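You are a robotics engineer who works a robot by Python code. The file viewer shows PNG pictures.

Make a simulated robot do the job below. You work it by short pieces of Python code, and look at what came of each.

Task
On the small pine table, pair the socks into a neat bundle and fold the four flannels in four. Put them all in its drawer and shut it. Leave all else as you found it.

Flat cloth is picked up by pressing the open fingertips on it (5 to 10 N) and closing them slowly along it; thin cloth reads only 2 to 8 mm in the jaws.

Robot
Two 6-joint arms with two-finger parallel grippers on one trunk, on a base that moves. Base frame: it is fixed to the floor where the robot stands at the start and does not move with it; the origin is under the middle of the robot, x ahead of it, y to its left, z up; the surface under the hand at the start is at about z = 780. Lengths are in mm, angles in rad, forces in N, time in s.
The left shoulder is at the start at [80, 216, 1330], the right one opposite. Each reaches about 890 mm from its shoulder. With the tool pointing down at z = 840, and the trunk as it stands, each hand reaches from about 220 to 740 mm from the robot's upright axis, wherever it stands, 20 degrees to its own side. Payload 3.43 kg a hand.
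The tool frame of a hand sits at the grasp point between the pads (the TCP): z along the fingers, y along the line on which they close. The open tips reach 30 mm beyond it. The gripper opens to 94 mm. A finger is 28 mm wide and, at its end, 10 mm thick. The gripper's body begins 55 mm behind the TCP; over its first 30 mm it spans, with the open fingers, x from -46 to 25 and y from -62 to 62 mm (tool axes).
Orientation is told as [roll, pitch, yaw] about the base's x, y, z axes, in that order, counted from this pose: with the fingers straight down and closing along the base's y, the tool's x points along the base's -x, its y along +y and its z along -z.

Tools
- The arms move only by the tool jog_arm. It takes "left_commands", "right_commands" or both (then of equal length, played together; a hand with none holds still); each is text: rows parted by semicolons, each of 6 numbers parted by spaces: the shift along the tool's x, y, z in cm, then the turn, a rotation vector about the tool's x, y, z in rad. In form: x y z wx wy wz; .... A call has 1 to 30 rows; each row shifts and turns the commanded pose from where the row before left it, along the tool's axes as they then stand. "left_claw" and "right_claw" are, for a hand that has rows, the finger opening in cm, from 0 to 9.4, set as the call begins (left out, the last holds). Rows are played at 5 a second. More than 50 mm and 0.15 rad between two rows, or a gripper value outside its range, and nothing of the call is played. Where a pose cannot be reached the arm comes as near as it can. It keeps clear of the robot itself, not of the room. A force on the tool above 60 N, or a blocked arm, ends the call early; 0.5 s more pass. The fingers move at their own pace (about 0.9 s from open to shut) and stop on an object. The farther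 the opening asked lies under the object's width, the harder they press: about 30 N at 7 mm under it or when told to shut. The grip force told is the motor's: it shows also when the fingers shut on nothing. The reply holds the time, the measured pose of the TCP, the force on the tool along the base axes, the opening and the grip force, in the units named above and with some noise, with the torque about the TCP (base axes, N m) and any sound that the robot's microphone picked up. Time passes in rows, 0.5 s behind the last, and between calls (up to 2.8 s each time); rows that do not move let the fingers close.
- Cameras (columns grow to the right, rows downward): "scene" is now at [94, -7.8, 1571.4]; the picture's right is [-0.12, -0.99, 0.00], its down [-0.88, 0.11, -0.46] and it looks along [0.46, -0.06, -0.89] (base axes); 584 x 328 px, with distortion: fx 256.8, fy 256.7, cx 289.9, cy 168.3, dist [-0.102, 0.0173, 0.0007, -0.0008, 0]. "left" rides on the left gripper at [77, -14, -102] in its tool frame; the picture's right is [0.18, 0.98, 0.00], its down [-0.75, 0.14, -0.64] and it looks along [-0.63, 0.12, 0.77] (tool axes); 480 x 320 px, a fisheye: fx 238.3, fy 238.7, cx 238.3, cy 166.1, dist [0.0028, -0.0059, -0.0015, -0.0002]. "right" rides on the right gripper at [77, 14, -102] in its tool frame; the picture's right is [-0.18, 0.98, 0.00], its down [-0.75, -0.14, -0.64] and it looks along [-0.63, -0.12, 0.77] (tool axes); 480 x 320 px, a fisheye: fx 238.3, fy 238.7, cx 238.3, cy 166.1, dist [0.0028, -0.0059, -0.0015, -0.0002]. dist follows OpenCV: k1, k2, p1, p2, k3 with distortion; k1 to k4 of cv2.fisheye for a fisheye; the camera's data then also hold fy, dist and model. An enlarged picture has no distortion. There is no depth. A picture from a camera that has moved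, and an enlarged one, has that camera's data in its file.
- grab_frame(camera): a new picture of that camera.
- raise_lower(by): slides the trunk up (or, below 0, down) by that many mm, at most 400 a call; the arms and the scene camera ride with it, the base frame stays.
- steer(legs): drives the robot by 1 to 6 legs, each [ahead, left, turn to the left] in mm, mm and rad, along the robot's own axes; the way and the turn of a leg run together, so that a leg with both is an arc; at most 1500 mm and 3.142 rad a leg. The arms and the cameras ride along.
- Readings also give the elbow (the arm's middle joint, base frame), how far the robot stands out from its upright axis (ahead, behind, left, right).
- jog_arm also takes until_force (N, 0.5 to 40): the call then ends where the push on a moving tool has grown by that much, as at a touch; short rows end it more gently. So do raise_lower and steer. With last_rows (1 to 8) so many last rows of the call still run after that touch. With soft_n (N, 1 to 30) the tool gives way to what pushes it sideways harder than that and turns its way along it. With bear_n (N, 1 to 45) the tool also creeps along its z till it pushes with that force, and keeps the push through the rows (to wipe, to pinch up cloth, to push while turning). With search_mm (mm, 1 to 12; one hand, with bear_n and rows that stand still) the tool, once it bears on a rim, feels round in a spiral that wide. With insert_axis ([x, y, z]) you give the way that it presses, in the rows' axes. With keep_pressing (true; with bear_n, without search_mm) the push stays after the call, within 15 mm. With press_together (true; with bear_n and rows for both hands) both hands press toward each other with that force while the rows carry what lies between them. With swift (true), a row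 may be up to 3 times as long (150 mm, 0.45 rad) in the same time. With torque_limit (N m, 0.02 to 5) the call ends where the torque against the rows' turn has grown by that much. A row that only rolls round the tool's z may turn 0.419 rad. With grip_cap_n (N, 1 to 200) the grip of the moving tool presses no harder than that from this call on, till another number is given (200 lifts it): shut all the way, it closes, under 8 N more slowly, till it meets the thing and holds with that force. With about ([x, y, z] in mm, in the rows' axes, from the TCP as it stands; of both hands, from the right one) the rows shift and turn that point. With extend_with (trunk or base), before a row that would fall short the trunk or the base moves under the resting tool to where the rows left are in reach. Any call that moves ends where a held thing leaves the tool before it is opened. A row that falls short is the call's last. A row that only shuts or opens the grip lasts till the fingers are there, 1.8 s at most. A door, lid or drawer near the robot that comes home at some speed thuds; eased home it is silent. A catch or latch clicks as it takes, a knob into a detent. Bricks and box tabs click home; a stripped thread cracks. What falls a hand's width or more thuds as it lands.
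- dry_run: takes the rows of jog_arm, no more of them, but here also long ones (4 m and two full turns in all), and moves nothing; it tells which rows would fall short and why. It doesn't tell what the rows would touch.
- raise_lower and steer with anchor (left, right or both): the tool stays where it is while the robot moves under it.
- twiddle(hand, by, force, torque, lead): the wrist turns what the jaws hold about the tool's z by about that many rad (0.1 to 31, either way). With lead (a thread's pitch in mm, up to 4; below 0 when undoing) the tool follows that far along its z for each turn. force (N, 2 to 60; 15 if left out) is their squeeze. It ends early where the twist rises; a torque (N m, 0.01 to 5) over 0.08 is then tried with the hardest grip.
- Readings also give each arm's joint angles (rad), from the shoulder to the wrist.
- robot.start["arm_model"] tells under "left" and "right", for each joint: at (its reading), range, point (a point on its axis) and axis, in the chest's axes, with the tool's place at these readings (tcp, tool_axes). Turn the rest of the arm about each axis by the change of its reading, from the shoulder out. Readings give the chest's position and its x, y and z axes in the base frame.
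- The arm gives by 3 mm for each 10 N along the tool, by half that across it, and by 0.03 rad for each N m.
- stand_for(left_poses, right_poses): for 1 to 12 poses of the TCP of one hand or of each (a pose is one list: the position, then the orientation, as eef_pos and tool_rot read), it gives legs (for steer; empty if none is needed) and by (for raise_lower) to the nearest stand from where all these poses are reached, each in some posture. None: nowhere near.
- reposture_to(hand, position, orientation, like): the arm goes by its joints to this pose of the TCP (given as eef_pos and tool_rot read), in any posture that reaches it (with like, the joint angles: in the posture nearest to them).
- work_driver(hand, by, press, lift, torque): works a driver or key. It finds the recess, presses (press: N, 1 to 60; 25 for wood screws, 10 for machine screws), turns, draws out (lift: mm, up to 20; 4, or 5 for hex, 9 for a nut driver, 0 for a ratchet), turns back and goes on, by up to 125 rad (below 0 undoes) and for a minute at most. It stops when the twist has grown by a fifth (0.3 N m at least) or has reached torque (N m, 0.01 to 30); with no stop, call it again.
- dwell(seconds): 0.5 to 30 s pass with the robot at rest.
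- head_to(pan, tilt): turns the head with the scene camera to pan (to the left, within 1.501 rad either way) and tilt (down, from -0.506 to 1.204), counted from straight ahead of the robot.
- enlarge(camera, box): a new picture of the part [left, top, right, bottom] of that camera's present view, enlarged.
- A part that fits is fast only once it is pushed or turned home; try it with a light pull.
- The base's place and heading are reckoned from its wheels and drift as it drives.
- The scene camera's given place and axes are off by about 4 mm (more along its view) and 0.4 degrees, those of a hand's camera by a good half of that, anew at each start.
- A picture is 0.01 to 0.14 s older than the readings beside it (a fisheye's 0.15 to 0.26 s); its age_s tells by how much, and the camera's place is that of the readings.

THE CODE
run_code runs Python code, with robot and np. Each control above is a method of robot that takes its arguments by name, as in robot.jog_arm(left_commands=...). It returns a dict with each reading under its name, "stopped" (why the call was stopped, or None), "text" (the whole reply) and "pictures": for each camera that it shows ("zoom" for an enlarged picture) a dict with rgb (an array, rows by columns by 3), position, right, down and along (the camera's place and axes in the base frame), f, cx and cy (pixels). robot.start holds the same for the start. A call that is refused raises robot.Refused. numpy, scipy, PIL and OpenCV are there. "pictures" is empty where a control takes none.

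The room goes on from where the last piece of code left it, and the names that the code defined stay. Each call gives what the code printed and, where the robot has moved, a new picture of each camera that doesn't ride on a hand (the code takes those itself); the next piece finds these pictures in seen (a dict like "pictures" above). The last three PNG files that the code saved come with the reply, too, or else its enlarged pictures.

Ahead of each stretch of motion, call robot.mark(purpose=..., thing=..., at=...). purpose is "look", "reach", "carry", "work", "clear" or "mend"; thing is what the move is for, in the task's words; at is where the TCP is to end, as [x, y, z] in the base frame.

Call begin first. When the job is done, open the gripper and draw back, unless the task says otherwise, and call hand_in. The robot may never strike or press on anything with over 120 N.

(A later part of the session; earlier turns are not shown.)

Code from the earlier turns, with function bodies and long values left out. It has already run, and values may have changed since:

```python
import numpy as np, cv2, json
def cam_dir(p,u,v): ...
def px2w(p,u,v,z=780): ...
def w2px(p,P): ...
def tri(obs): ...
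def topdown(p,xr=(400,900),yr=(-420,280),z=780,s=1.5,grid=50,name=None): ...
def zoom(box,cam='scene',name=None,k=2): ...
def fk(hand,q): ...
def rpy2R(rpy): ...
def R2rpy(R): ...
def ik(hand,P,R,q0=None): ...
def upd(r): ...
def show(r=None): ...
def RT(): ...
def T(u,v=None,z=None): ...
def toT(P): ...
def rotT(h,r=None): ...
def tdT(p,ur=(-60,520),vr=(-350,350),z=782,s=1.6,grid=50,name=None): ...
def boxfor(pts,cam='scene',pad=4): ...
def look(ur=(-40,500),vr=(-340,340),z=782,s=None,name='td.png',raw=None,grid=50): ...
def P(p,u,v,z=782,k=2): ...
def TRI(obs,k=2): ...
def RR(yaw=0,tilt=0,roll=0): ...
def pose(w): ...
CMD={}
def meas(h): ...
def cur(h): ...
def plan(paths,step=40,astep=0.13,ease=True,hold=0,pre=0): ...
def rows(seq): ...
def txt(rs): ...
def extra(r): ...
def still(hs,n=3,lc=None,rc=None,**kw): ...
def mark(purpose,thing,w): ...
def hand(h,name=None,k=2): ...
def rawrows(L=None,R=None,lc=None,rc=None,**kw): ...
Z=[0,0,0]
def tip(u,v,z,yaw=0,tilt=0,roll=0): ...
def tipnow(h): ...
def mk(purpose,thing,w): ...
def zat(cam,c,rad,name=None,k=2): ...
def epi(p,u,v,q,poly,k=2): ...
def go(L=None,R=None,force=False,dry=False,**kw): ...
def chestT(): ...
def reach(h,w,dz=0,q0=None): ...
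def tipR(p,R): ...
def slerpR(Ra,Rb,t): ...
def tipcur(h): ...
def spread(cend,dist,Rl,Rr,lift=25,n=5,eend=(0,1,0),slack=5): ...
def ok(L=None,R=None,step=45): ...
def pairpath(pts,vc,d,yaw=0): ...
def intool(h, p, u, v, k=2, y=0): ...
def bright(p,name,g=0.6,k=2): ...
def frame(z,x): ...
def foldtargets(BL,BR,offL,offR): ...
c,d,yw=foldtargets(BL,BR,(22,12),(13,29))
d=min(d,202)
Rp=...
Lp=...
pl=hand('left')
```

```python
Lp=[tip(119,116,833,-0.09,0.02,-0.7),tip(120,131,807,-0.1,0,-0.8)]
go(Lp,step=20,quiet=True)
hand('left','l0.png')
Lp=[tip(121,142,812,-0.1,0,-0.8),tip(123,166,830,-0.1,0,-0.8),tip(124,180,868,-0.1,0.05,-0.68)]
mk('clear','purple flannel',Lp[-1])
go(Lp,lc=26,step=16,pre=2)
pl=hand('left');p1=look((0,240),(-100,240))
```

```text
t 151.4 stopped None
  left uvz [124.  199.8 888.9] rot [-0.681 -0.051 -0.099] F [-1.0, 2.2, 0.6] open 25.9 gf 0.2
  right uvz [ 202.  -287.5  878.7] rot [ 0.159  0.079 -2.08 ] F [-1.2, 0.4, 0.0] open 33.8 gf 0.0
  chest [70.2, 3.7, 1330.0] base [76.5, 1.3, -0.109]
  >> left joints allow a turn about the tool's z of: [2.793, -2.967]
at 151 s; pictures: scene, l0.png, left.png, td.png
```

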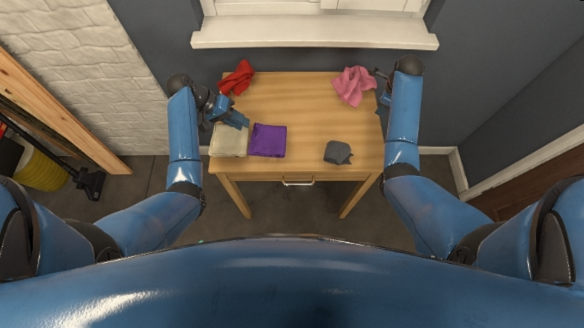

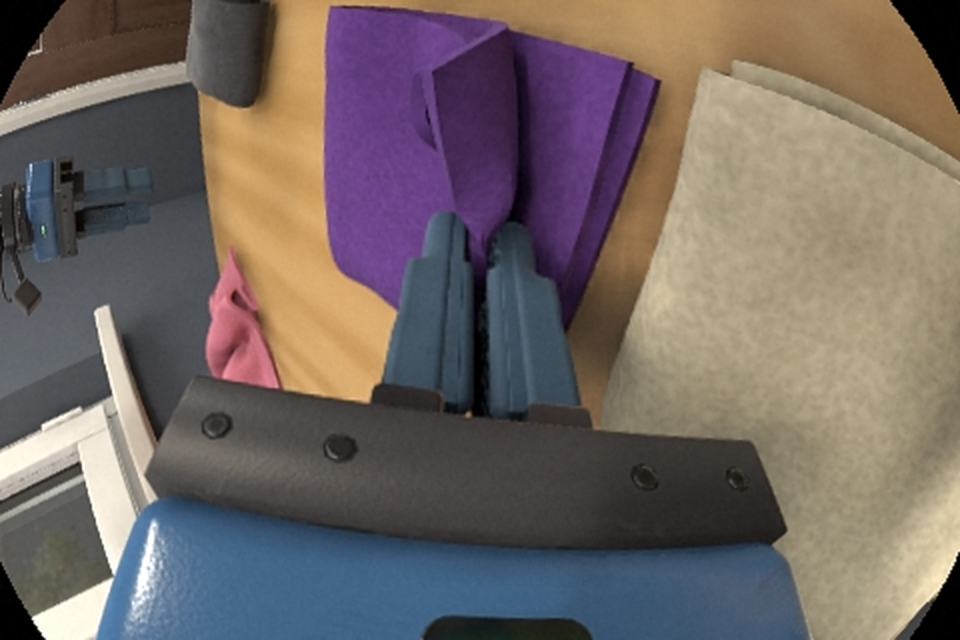

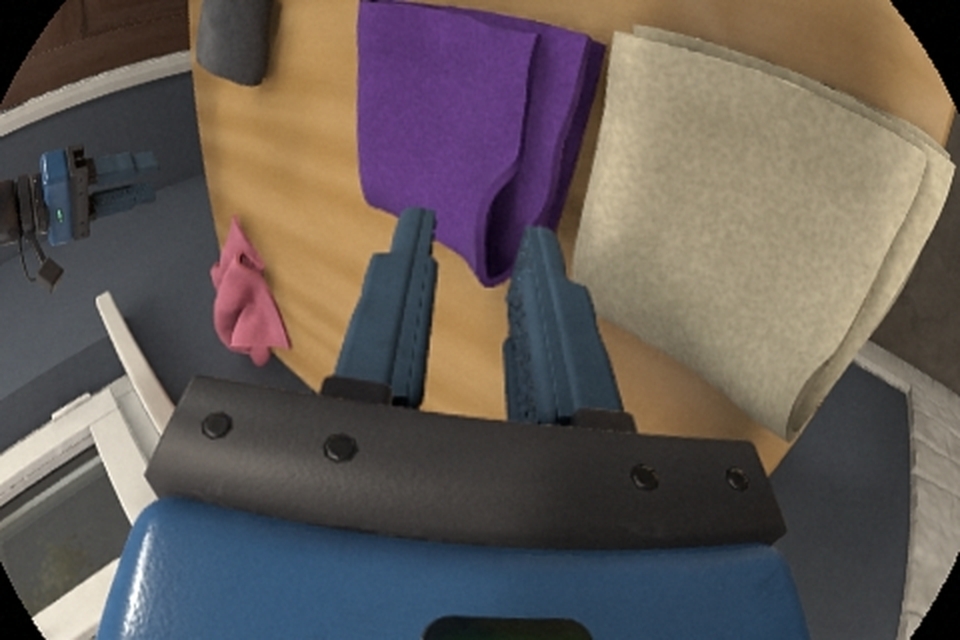

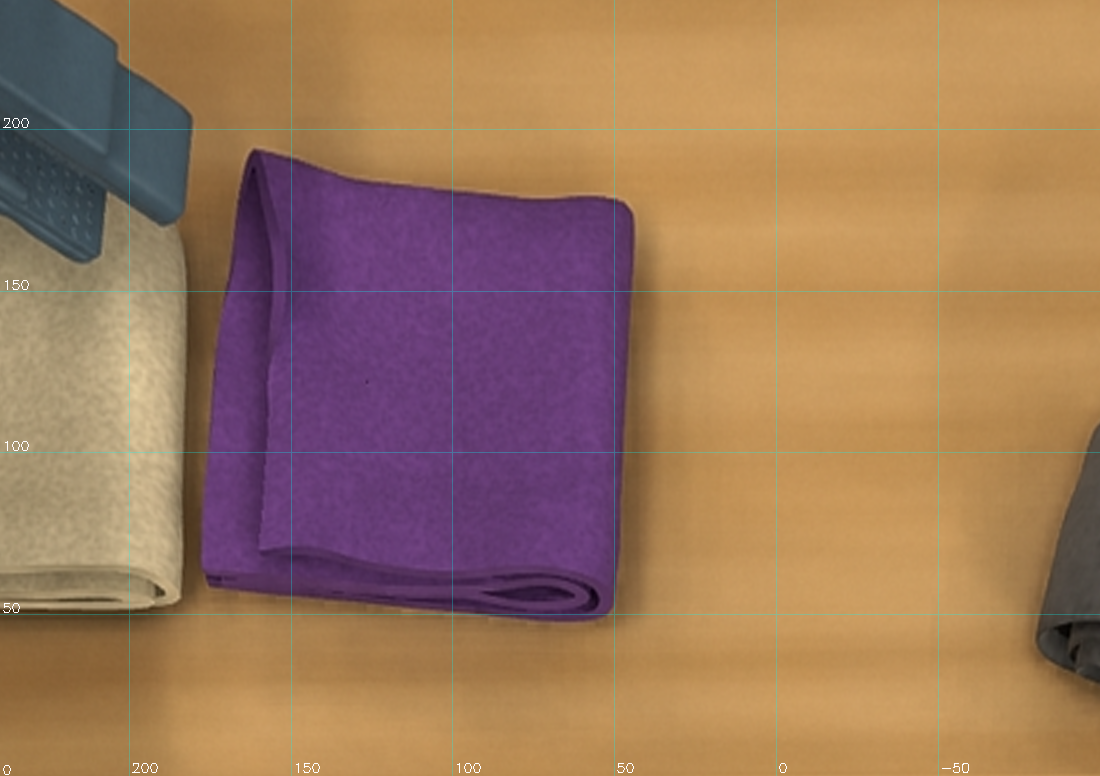

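```python
Rp=[tip(255,-235,828,-2.24,-0.02,0.11),tip(276,-214,800,-2.29,0,0.1)]
print(ok(R=Rp+[tip(276,-214,781,-2.29,0,0.1),tip(282,-219,781,-2.29,0,0.1)]))
mk('reach','pink flannel',tip(276,-214,783,-2.29,0,0.1))
go(R=Rp,step=30)
pr=zat('right',[276,-214,786],70,'zr.png');tdT(pr,(230,330),(-270,-160),785,7,grid=10,name='t.png');
```

```text
right hand would fall short: row 4 (row 4: the arm is stretched; short by 15.0 mm and 0.0 rad; the last pose is in reach with the 
t 153.1 stopped None
  left uvz [124.4 199.9 888.8] rot [-0.682 -0.051 -0.099] F [-2.1, 1.8, 0.2] open 25.9 gf 0.0
  right uvz [ 272.9 -211.9  827.1] rot [ 1.000e-01 -2.000e-03 -2.288e+00] F [-2.8, 0.4, 0.6] open 33.8 gf 0.1
  chest [70.2, 3.8, 1330.0] base [76.5, 1.3, -0.109]
  >> right joints allow a turn about the tool's z of: [0.698, -5.236]
at 153 s; pictures: scene, zr.png, t.png
```

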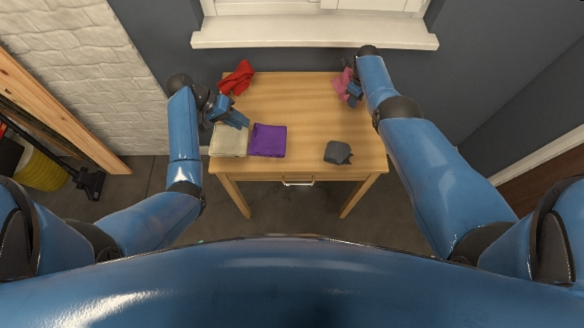

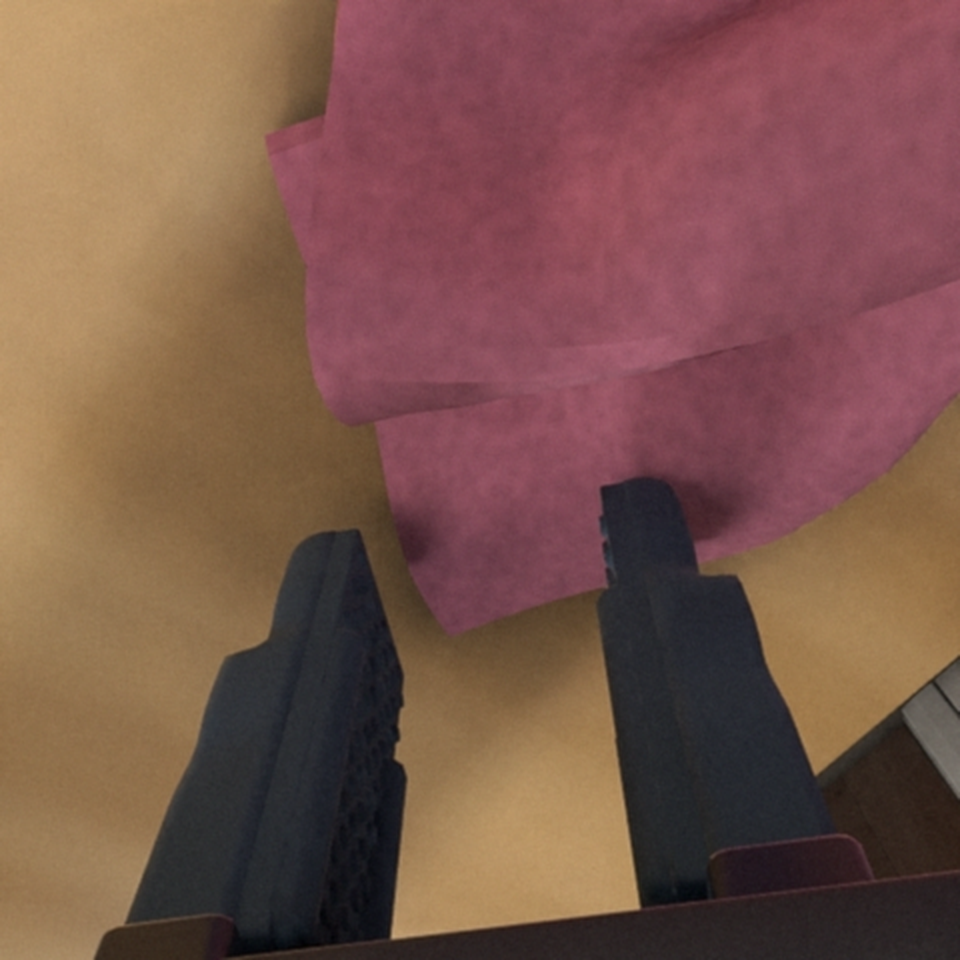

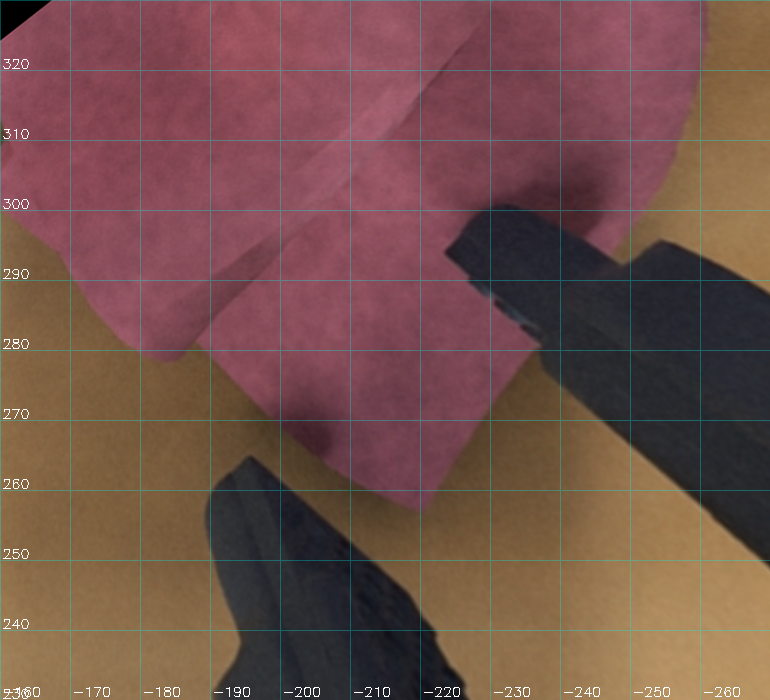

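```python
mk('reach','pink flannel',tip(276,-214,797,-2.29,0,0.1))
r=upd(robot.steer(legs=[[72,-45,0]],anchor='right')); CMD.clear(); show(); extra(r)
pr=zat('right',[276,-214,786],70);tdT(pr,(230,330),(-270,-160),785,7,grid=10,name='t.png');p1=look()
```

```text
t 155.4 stopped None
  left uvz [196.8 155.3 888.6] rot [-0.682 -0.051 -0.099] F [-1.6, 0.7, 1.3] open 25.9 gf 0.1
  right uvz [ 273.8 -211.3  826.6] rot [ 0.101  0.    -2.288] F [-1.1, -0.2, 1.1] open 33.8 gf 0.0
  chest [137.1, -48.8, 1330.0] base [133.6, -46.0, -0.116]
at 155 s; pictures: scene, t.png, td.png
```

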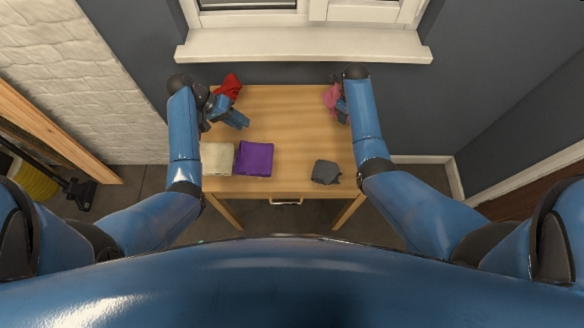

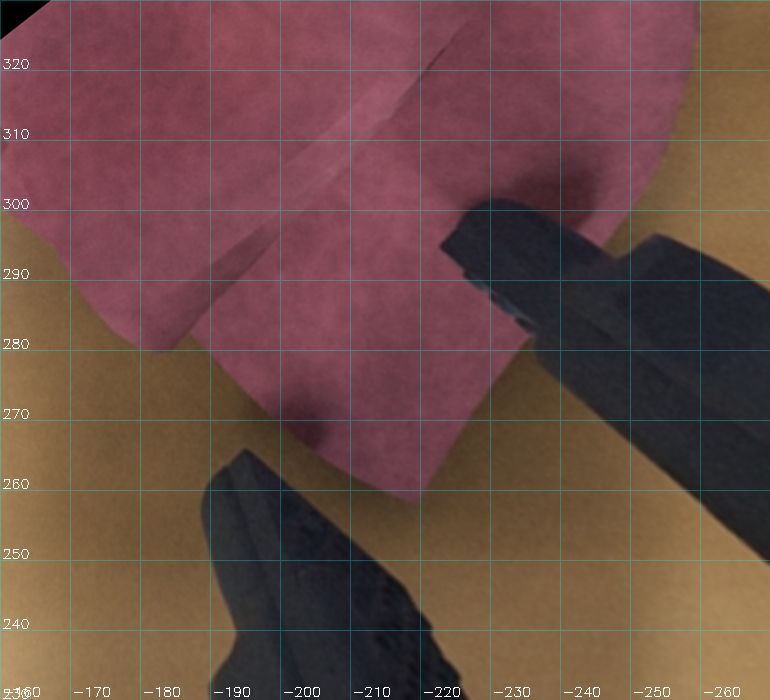

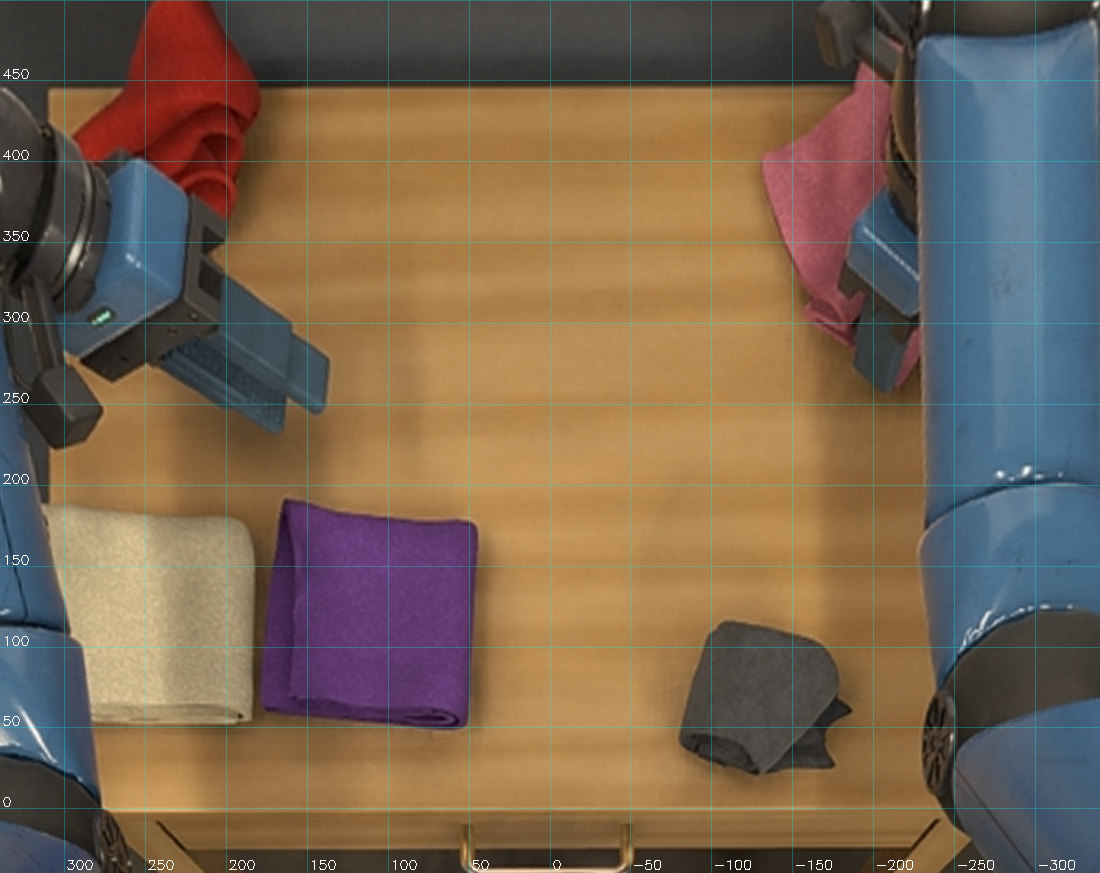

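```python
go(R=[tip(277,-216,785,-2.29,0,0.1)],step=10,quiet=True)
still(['right'],n=5,bear_n=7);print(tipnow('right'))
r=rawrows(R=[[0,2,0],[0,3,0],[0,2,0],Z,Z,Z],rc=0,bear_n=7);print(tipnow('right'))
zr=zat('right',[278,-216,790],55,'zr.png');zl=zat('left',[278,-216,790],55,'zl.png')
```

```text
t 157.4 stopped None
  left uvz [196.  155.6 889. ] rot [-0.682 -0.051 -0.099] F [-1.7, 0.7, 1.1] open 25.9 gf 0.1
  right uvz [ 274.9 -214.1  812.8] rot [ 0.1    0.    -2.288] F [-1.9, 0.2, 6.3] open 33.8 gf 0.1
  chest [135.8, -48.3, 1330.1] base [133.5, -45.9, -0.116]
  >> right joints allow a turn about the tool's z of: [0.524, -5.236]
[ 277.1 -216.   782.9]
t 158.8 stopped None
  left uvz [196.  155.4 889. ] rot [-0.682 -0.051 -0.099] F [-1.4, -0.1, 1.1] open 25.9 gf 0.2
  right uvz [ 280.6 -218.8  813.1] rot [ 0.099  0.003 -2.29 ] F [-2.8, 2.0, 7.7] open 5.0 gf 29.8
  chest [135.9, -48.5, 1330.0] base [133.5, -45.9, -0.116]
  >> right joints allow a turn about the tool's z of: [0.524, -5.236]
[ 282.9 -220.7  783.2]
at 159 s; pictures: scene, zr.png, zl.png
```

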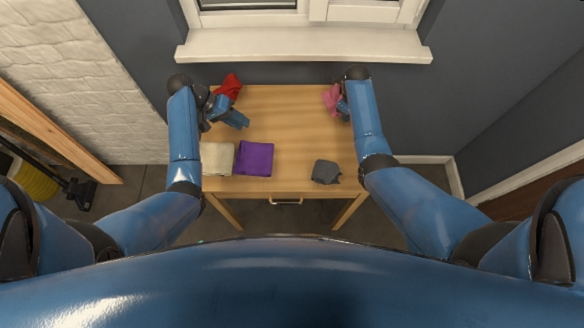

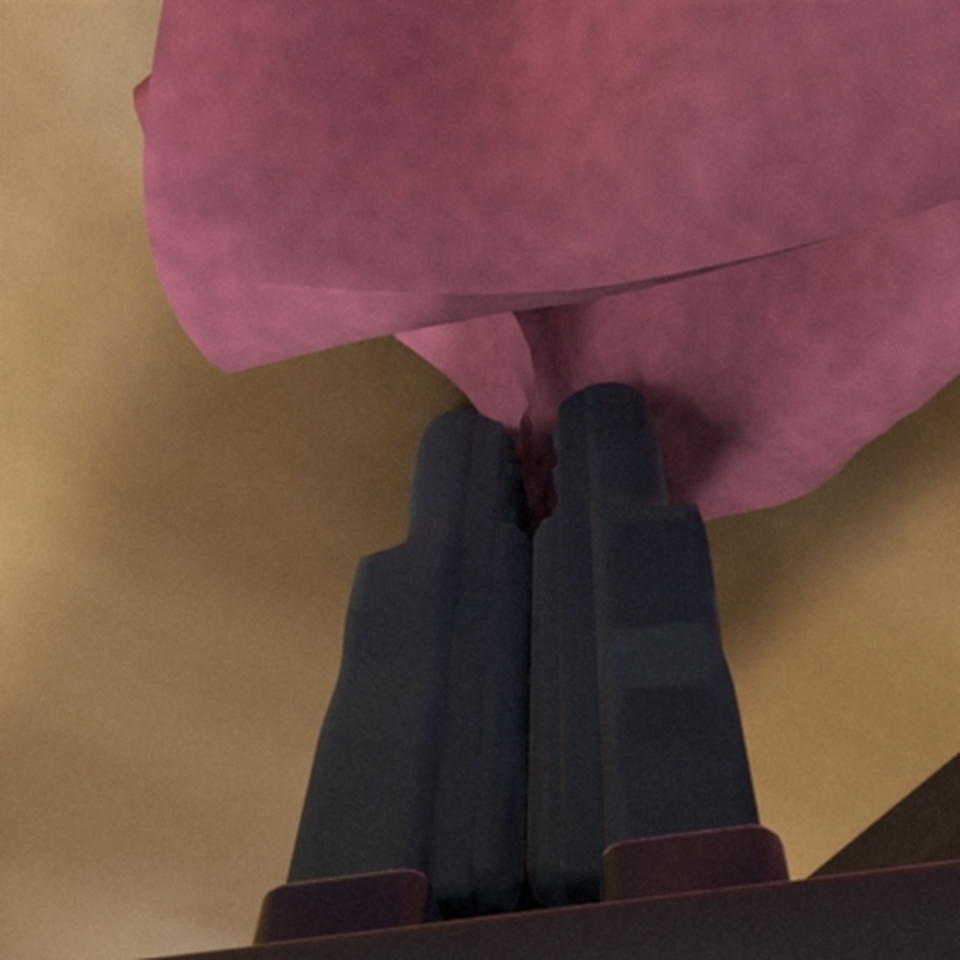

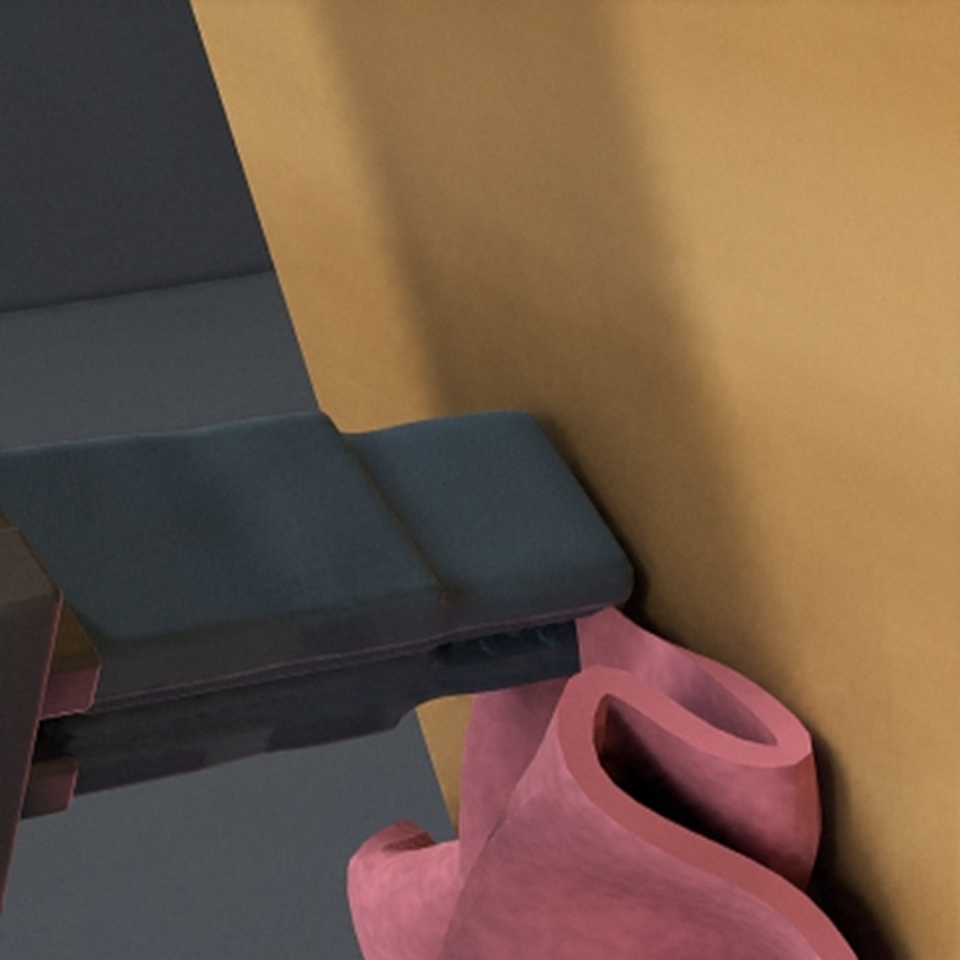

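```python
Rp=[tip(275,-205,850,-2.0,0.0,0.2),tip(250,-160,960,-1.1,0.2,0.4),tip(225,-105,1065,-0.2,0.75,0.35),tip(212,-75,1125,0.3,1.1,0.15)]
Lp=[tip(180,130,885,-0.15,0.25,-0.5),tip(140,110,905,-0.3,0.6,-0.3),tip(105,80,915,-0.5,1.0,-0.1),tip(90,62,918,-0.6,1.15,0)]
mk('work','pink flannel',Rp[-1])
go(Lp,Rp,step=40,astep=0.145)
pl=hand('left');ca=zat('scene',[210,-70,920],150,'ca.png');pr=hand('right')
```

```text
t 163.5 stopped None
  left uvz [ 68.3  77.3 930.5] rot [-0.007 -1.145 -0.593] F [0.7, 2.0, 1.4] open 25.9 gf 0.0
  right uvz [ 187.6  -87.2 1135.7] rot [ 0.148 -1.098  0.297] F [-1.7, 0.5, 2.4] open 4.3 gf 30.1
  chest [136.9, -48.9, 1330.0] base [133.5, -45.9, -0.116]
  >> left joints allow a turn about the tool's z of: [2.269, -3.665]
  >> right joints allow a turn about the tool's z of: [2.967, -2.793]
at 166 s; pictures: scene, left.png, ca.png, right.png
```

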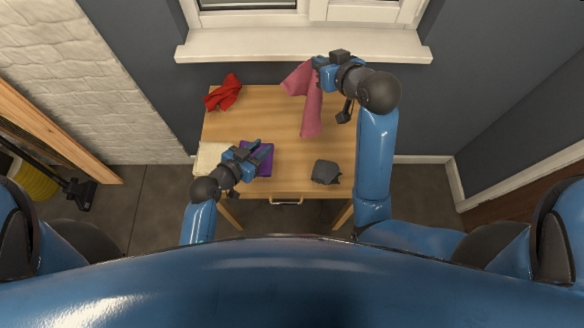

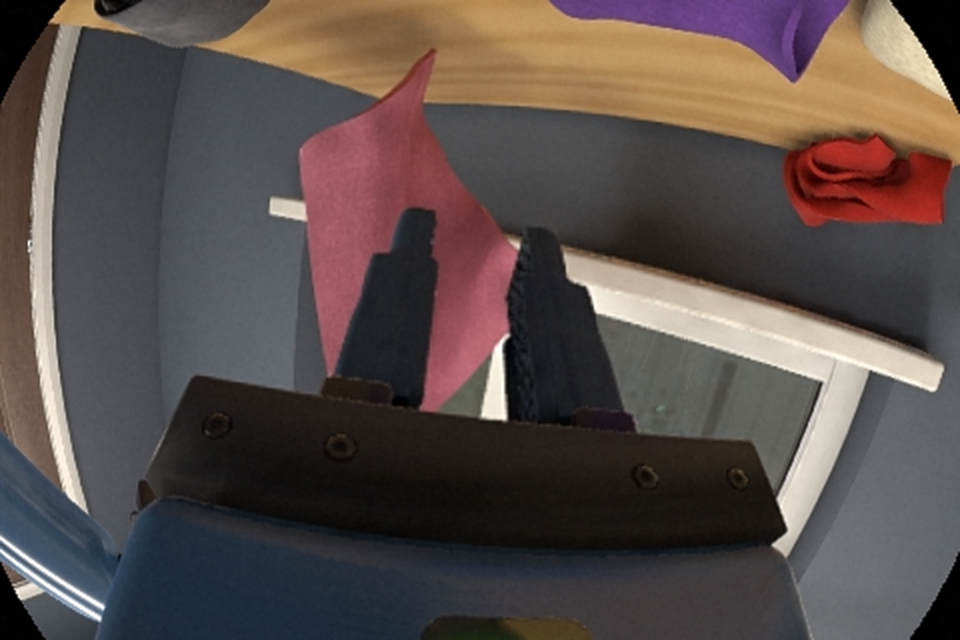

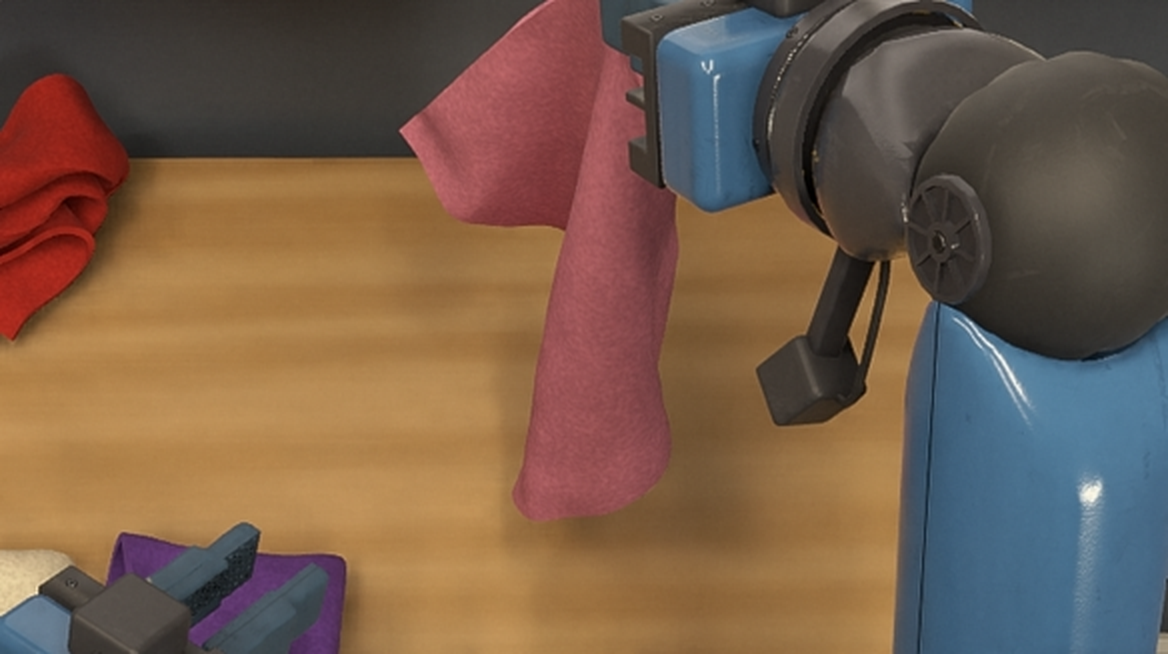

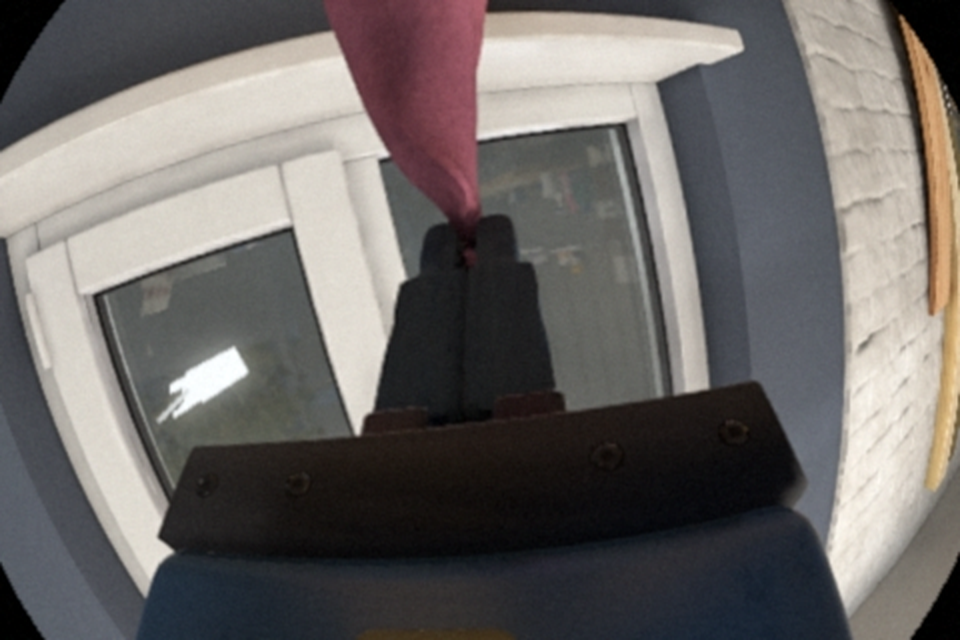

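```python
ca=zat('scene',[270,-30,930],110,'ca.png'); cc=zoom([190,70,310,210],cam='left',name='cc.png')
```

```text
at 169 s; pictures: ca.png, cc.png
```

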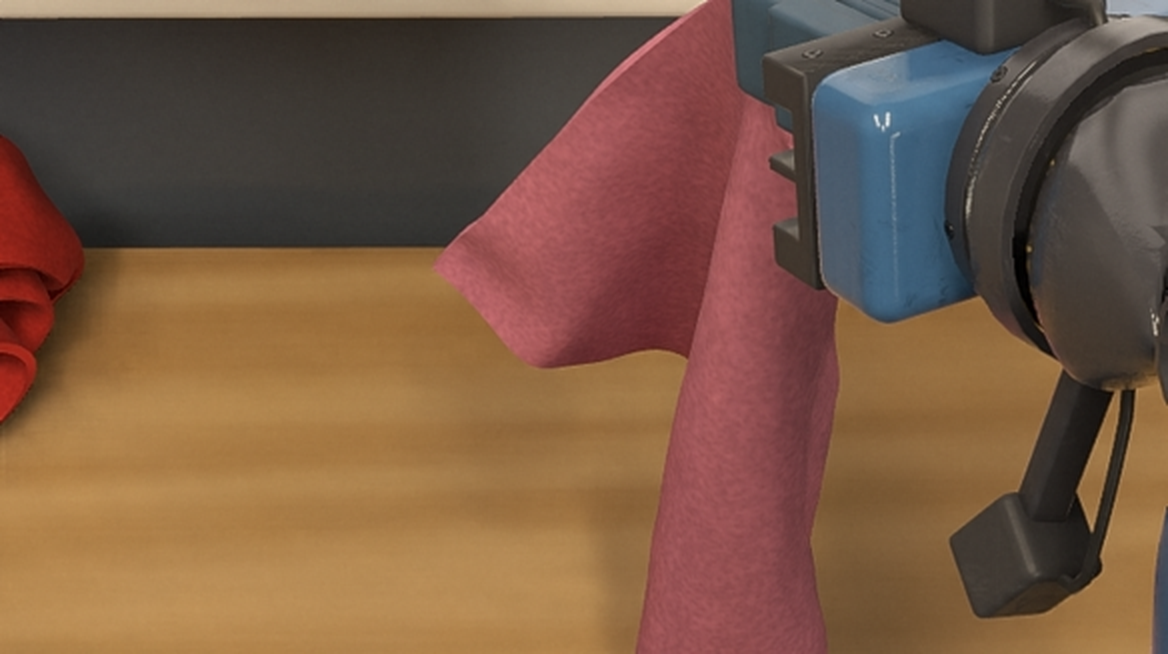

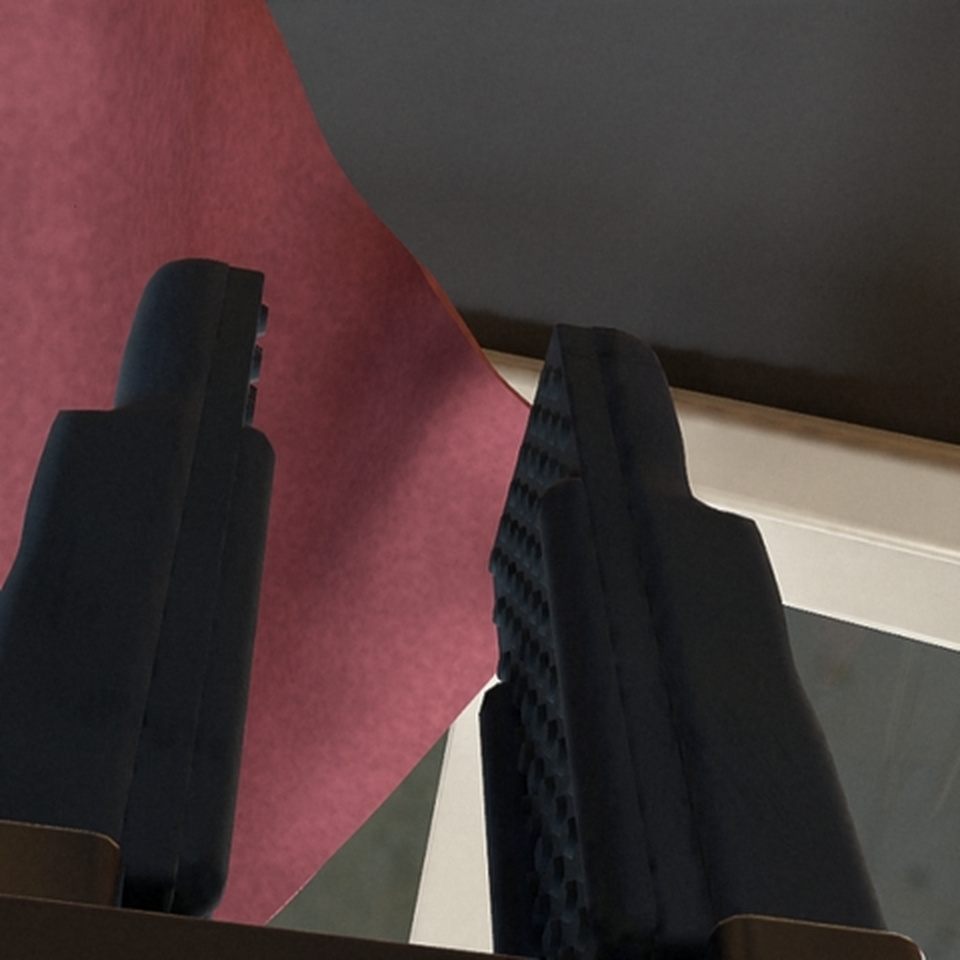

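```python
be=[(433,266),(470,300),(510,350),(540,368),(600,362),(660,350),(688,357)]
te=[(433,266),(490,210),(590,100),(705,0)]
for uv in [(530,405),(480,345),(420,258),(340,165)]: print('b',uv,epi(cc,*uv,ca,be))
for uv in [(497,678),(400,783),(270,922)]: print('t',uv,epi(cc,*uv,ca,te))
print([(z_,P(ca,433,266,z_),np.linalg.norm(P(ca,433,266,z_)-tipnow('right')).round()) for z_ in (930,945,960,975)])
print(epi(ca,433,266,cc,[(530,405),(680,520)]),epi(ca,433,266,cc,[(497,678),(680,480)]))
```

```text
b (530, 405) (array([268.9,  -3. , 928.9]), 0.0, array([506., 345.]))
b (480, 345) (array([268.2, -17.4, 918.4]), 0.1, array([548., 367.]))
b (420, 258) (array([286.8, -46.7, 902.1]), 0.0, array([631., 356.]))
b (340, 165) (array([295.6, -72.4, 885.5]), 5.6, array([688., 357.]))
t (497, 678) (array([268.6,   2.3, 991.1]), 0.1, array([487., 213.]))
t (400, 783) (array([ 263.4,  -14.7, 1021.5]), 0.1, array([541., 154.]))
t (270, 922) (array([ 253. ,  -37.6, 1063.4]), 0.1, array([622.,  72.]))
[(930, array([302.2,  22.2, 930. ]), np.float64(234.0)), (945, array([288.7,  21.4, 945. ]), np.float64(216.0)), (960, array([275.2,  20.6, 960. ]), np.float64(199.0)), (975, array([261.7,  19.8, 975. ]), np.float64(182.0))]
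(array([288.9,  21.6, 944.9]), 0.2, array([649., 496.])) (array([278.8,  20.8, 956. ]), 0.0, array([619., 546.]))
at 169 s; pictures: none, as the robot has not moved
```

```python
Rg=frame([0.3,-0.76,-0.58],[-0.13,0.5,-0.86]); tp=np.array([176,6,952.])
R1=cur('left')[1]
Lp=[tipR([120,85,960],slerpR(R1,Rg,0.55)),tipR(tp-62*Rg[:,2],Rg)]
Rp=[tip(206,-95,1124,0.75,1.08,0.15),tip(200,-110,1122,1.15,1.08,0.15)]
print(ok(Lp,Rp))
mk('reach','pink flannel',tipR(tp,Rg))
go(Lp,Rp,lc=30,step=25,astep=0.1,hold=2)
ca=zat('scene',[180,0,950],100,'ca.png'); cc=zat('left',[176,0,950],90,'cc.png')
```

```text
OK
t 171.6 stopped None
  left uvz [ 148.6   75.4 1005.2] rot [ 0.091 -0.949 -1.307] F [-2.3, 1.7, -0.1] open 29.9 gf 0.1
  right uvz [ 193.3 -136.1 1133.1] rot [ 0.15  -1.08   1.148] F [-1.8, 0.2, 3.8] open 4.0 gf 29.6
  chest [136.3, -48.8, 1330.0] base [133.5, -45.9, -0.116]
  >> left joints allow a turn about the tool's z of: [1.92, -3.84]
  >> right joints allow a turn about the tool's z of: [3.665, -2.269]
at 174 s; pictures: scene, ca.png, cc.png
```

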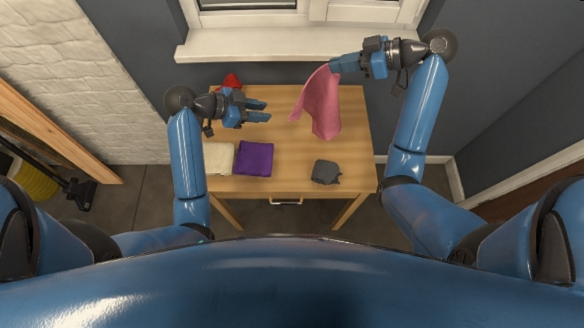

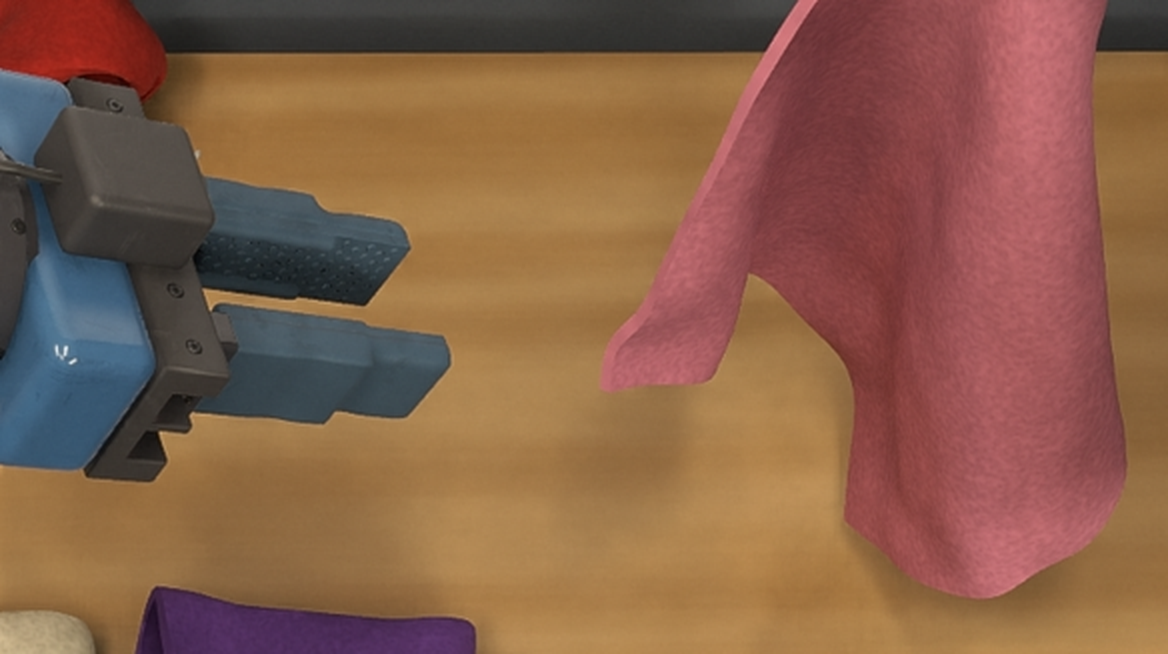

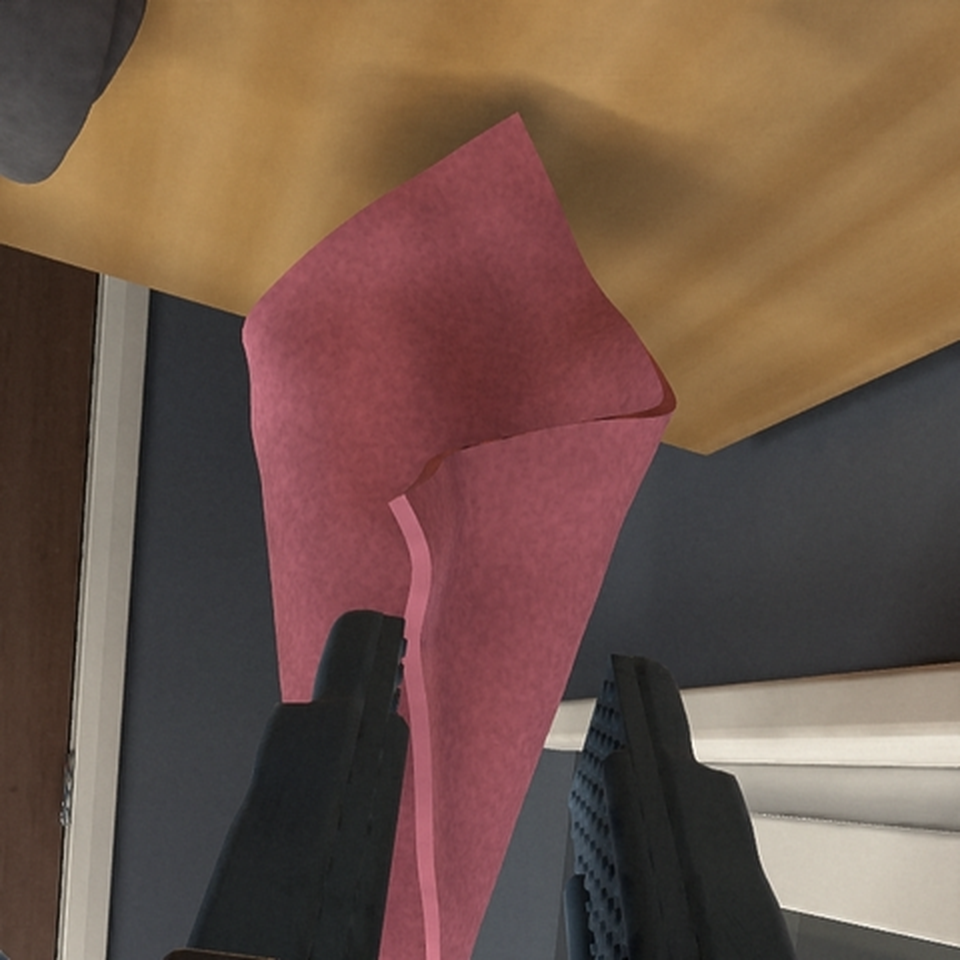

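```python
cD,e=TRI([(ca,603,390),(cc,396,499)]);print(cD,e,np.linalg.norm(cD-tipnow('right')))
ts=[epi(cc,*uv,ca,[(603,390),(610,345),(645,305),(700,190),(760,70)])[0] for uv in [(422,570),(413,650),(423,780)]]
bs=[epi(cc,*uv,ca,[(603,392),(712,380),(735,325),(750,272)])[0] for uv in [(440,457),(500,437)]]
p,R=meas('left'); print(ts,bs); print('in tool',[(R.T@(x-p)).round(1) for x in [cD]+ts+bs])
```

```text
[159.5  -4.4 943.8] [4.7, 4.7] 208.82131117297388
[array([163. ,  -4.8, 954.6]), array([163.6,  -7.6, 971.5]), array([175.4, -24.5, 999.8])] [array([167.7,  -4.2, 932.4]), array([190.9, -33.3, 911.2])]
in tool [array([  3.4, -19.4,  99.3]), array([ -6.1, -15.7,  94.4]), array([-21.5, -15.1,  86.9]), array([-55.8,  -8.1,  86.8]), array([ 11.5, -12.2, 108.2]), array([  8.9,  -1.1, 149.5])]
at 174 s; pictures: none, as the robot has not moved
```

```python
ca=zat('scene',[165,-5,950],60,'ca.png'); cc=zat('left',[165,-5,950],50,'cc.png'); print(ca['age_s'],cc['age_s'])
```

```text
0.095 0.241
at 176 s; pictures: ca.png, cc.png
```

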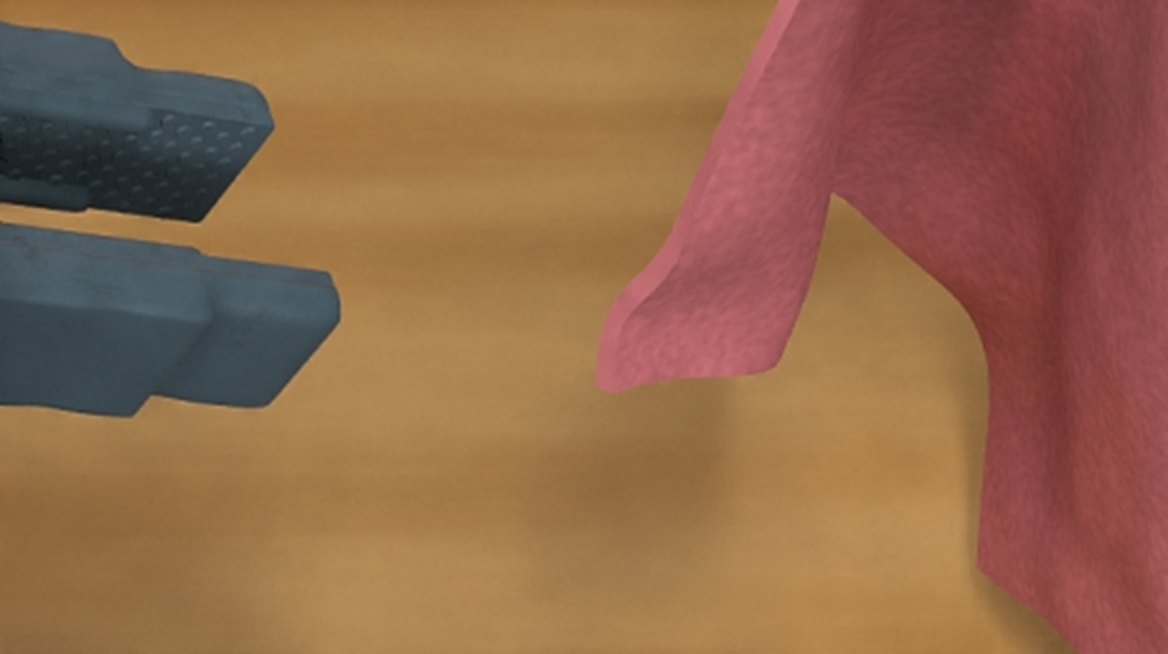

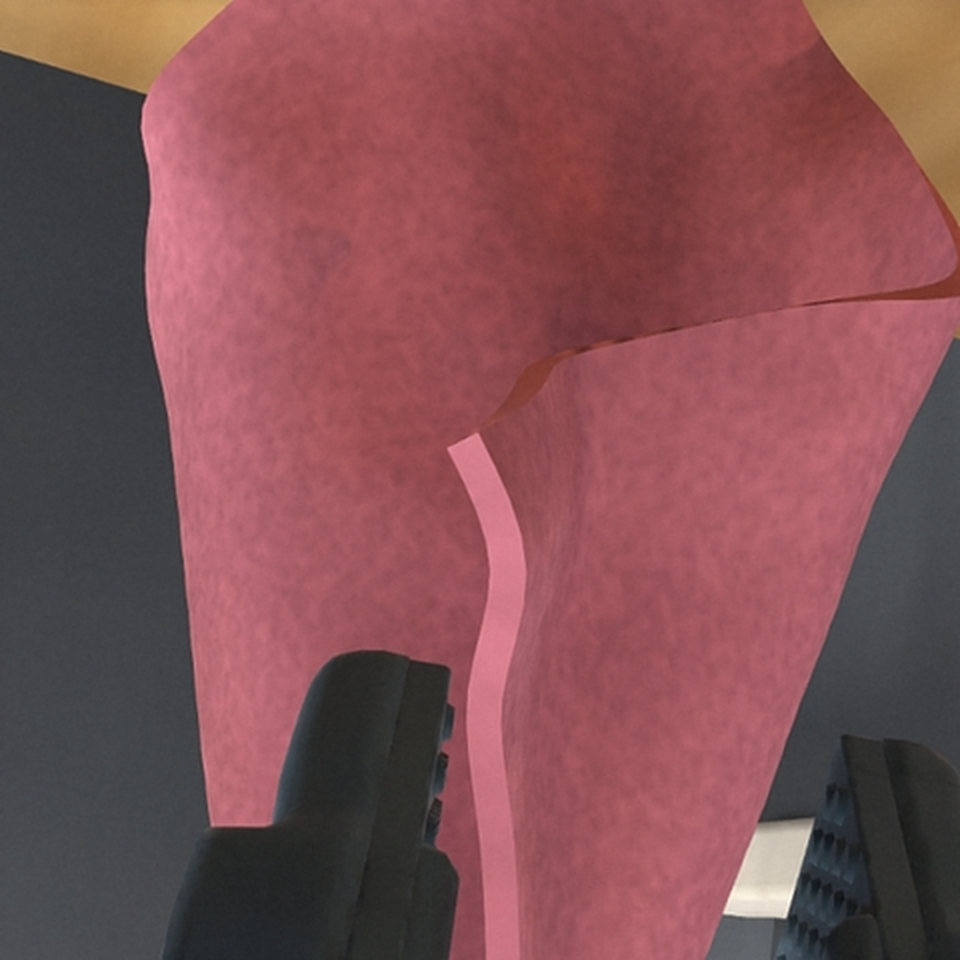

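```python
cD,e=TRI([(ca,604,389),(cc,463,440)]);print(cD,e)
p,R=meas('left'); print('in tool',(R.T@(cD-p)).round(1))
print('finger pred',[ (w2px(ca,T(p+R@np.array(x)))*2).round() for x in ([14,15,30],[-14,15,30],[14,-15,30],[-14,-15,30])])
print('finger pred cc',[ (w2px(cc,T(p+R@np.array(x)))*2).round() for x in ([14,15,30],[14,-15,30])])
o=R.T@(toT(cc['position'])-p); d=R.T@RT().T@cam_dir(cc,463/2,440/2); print([(o+d*(z_-o[2])/d[2]).round(1) for z_ in (85,95,105)])
o=R.T@(toT(ca['position'])-p); d=R.T@RT().T@cam_dir(ca,604/2,389/2); print([(o+d*(z_-o[0])/d[0]).round(1) for z_ in (-5,5,15)])
```

```text
[160.4  -6.4 940.2] [0.8, 0.8]
in tool [  5.1 -19.4 103.2]
finger pred [array([201., 231.]), array([280., 131.]), array([251., 368.]), array([332., 270.])]
finger pred cc [array([839., 725.]), array([474., 661.])]
[array([ 11.9, -19.6,  85. ]), array([  8.4, -19.8,  95. ]), array([  4.9, -20.1, 105. ])]
[array([ -5. , -26.8,  92.6]), array([  5. , -18.4, 103.5]), array([ 15. , -10. , 114.5])]
at 176 s; pictures: none, as the robot has not moved
```

```python
Rg=R@frame([0.3,0.08,0.95],[0.95,0,-0.3]); tp=p+R@np.array([6,-14,114.])
Lp=[tipR(tp-42*Rg[:,2],Rg),tipR(tp,Rg)]
print(tp,ok(Lp))
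mk('reach','pink flannel',Lp[-1])
go(Lp,step=24,quiet=True)
cc=zat('left',tp,50,'c0.png')
still(['left'],n=1,lc=0)
cc=zat('left',tp,50,'cc.png');ca=zat('scene',[180,-60,1020],130,'ca.png');print(tipnow('left'),tipnow('right'),np.linalg.norm(tipnow('left')-tipnow('right')))
```

```text
[168.58012612 -12.28177947 933.45211317] OK
t 178.8 stopped None
  left uvz [160.    3.  956.5] rot [ 0.143 -0.644 -1.276] F [-3.5, 1.5, 3.0] open 2.9 gf 30.4
  right uvz [ 193.7 -136.1 1132.9] rot [ 0.152 -1.08   1.147] F [-1.9, 0.3, 3.7] open 4.0 gf 29.9
  chest [136.7, -49.0, 1330.0] base [133.5, -45.9, -0.116]
  >> left joints allow a turn about the tool's z of: [2.094, -3.84]
[169.3 -12.8 932.8] [ 200.3 -110.4 1118.9] 212.4146181410311
at 179 s; pictures: scene, c0.png, cc.png, ca.png
```

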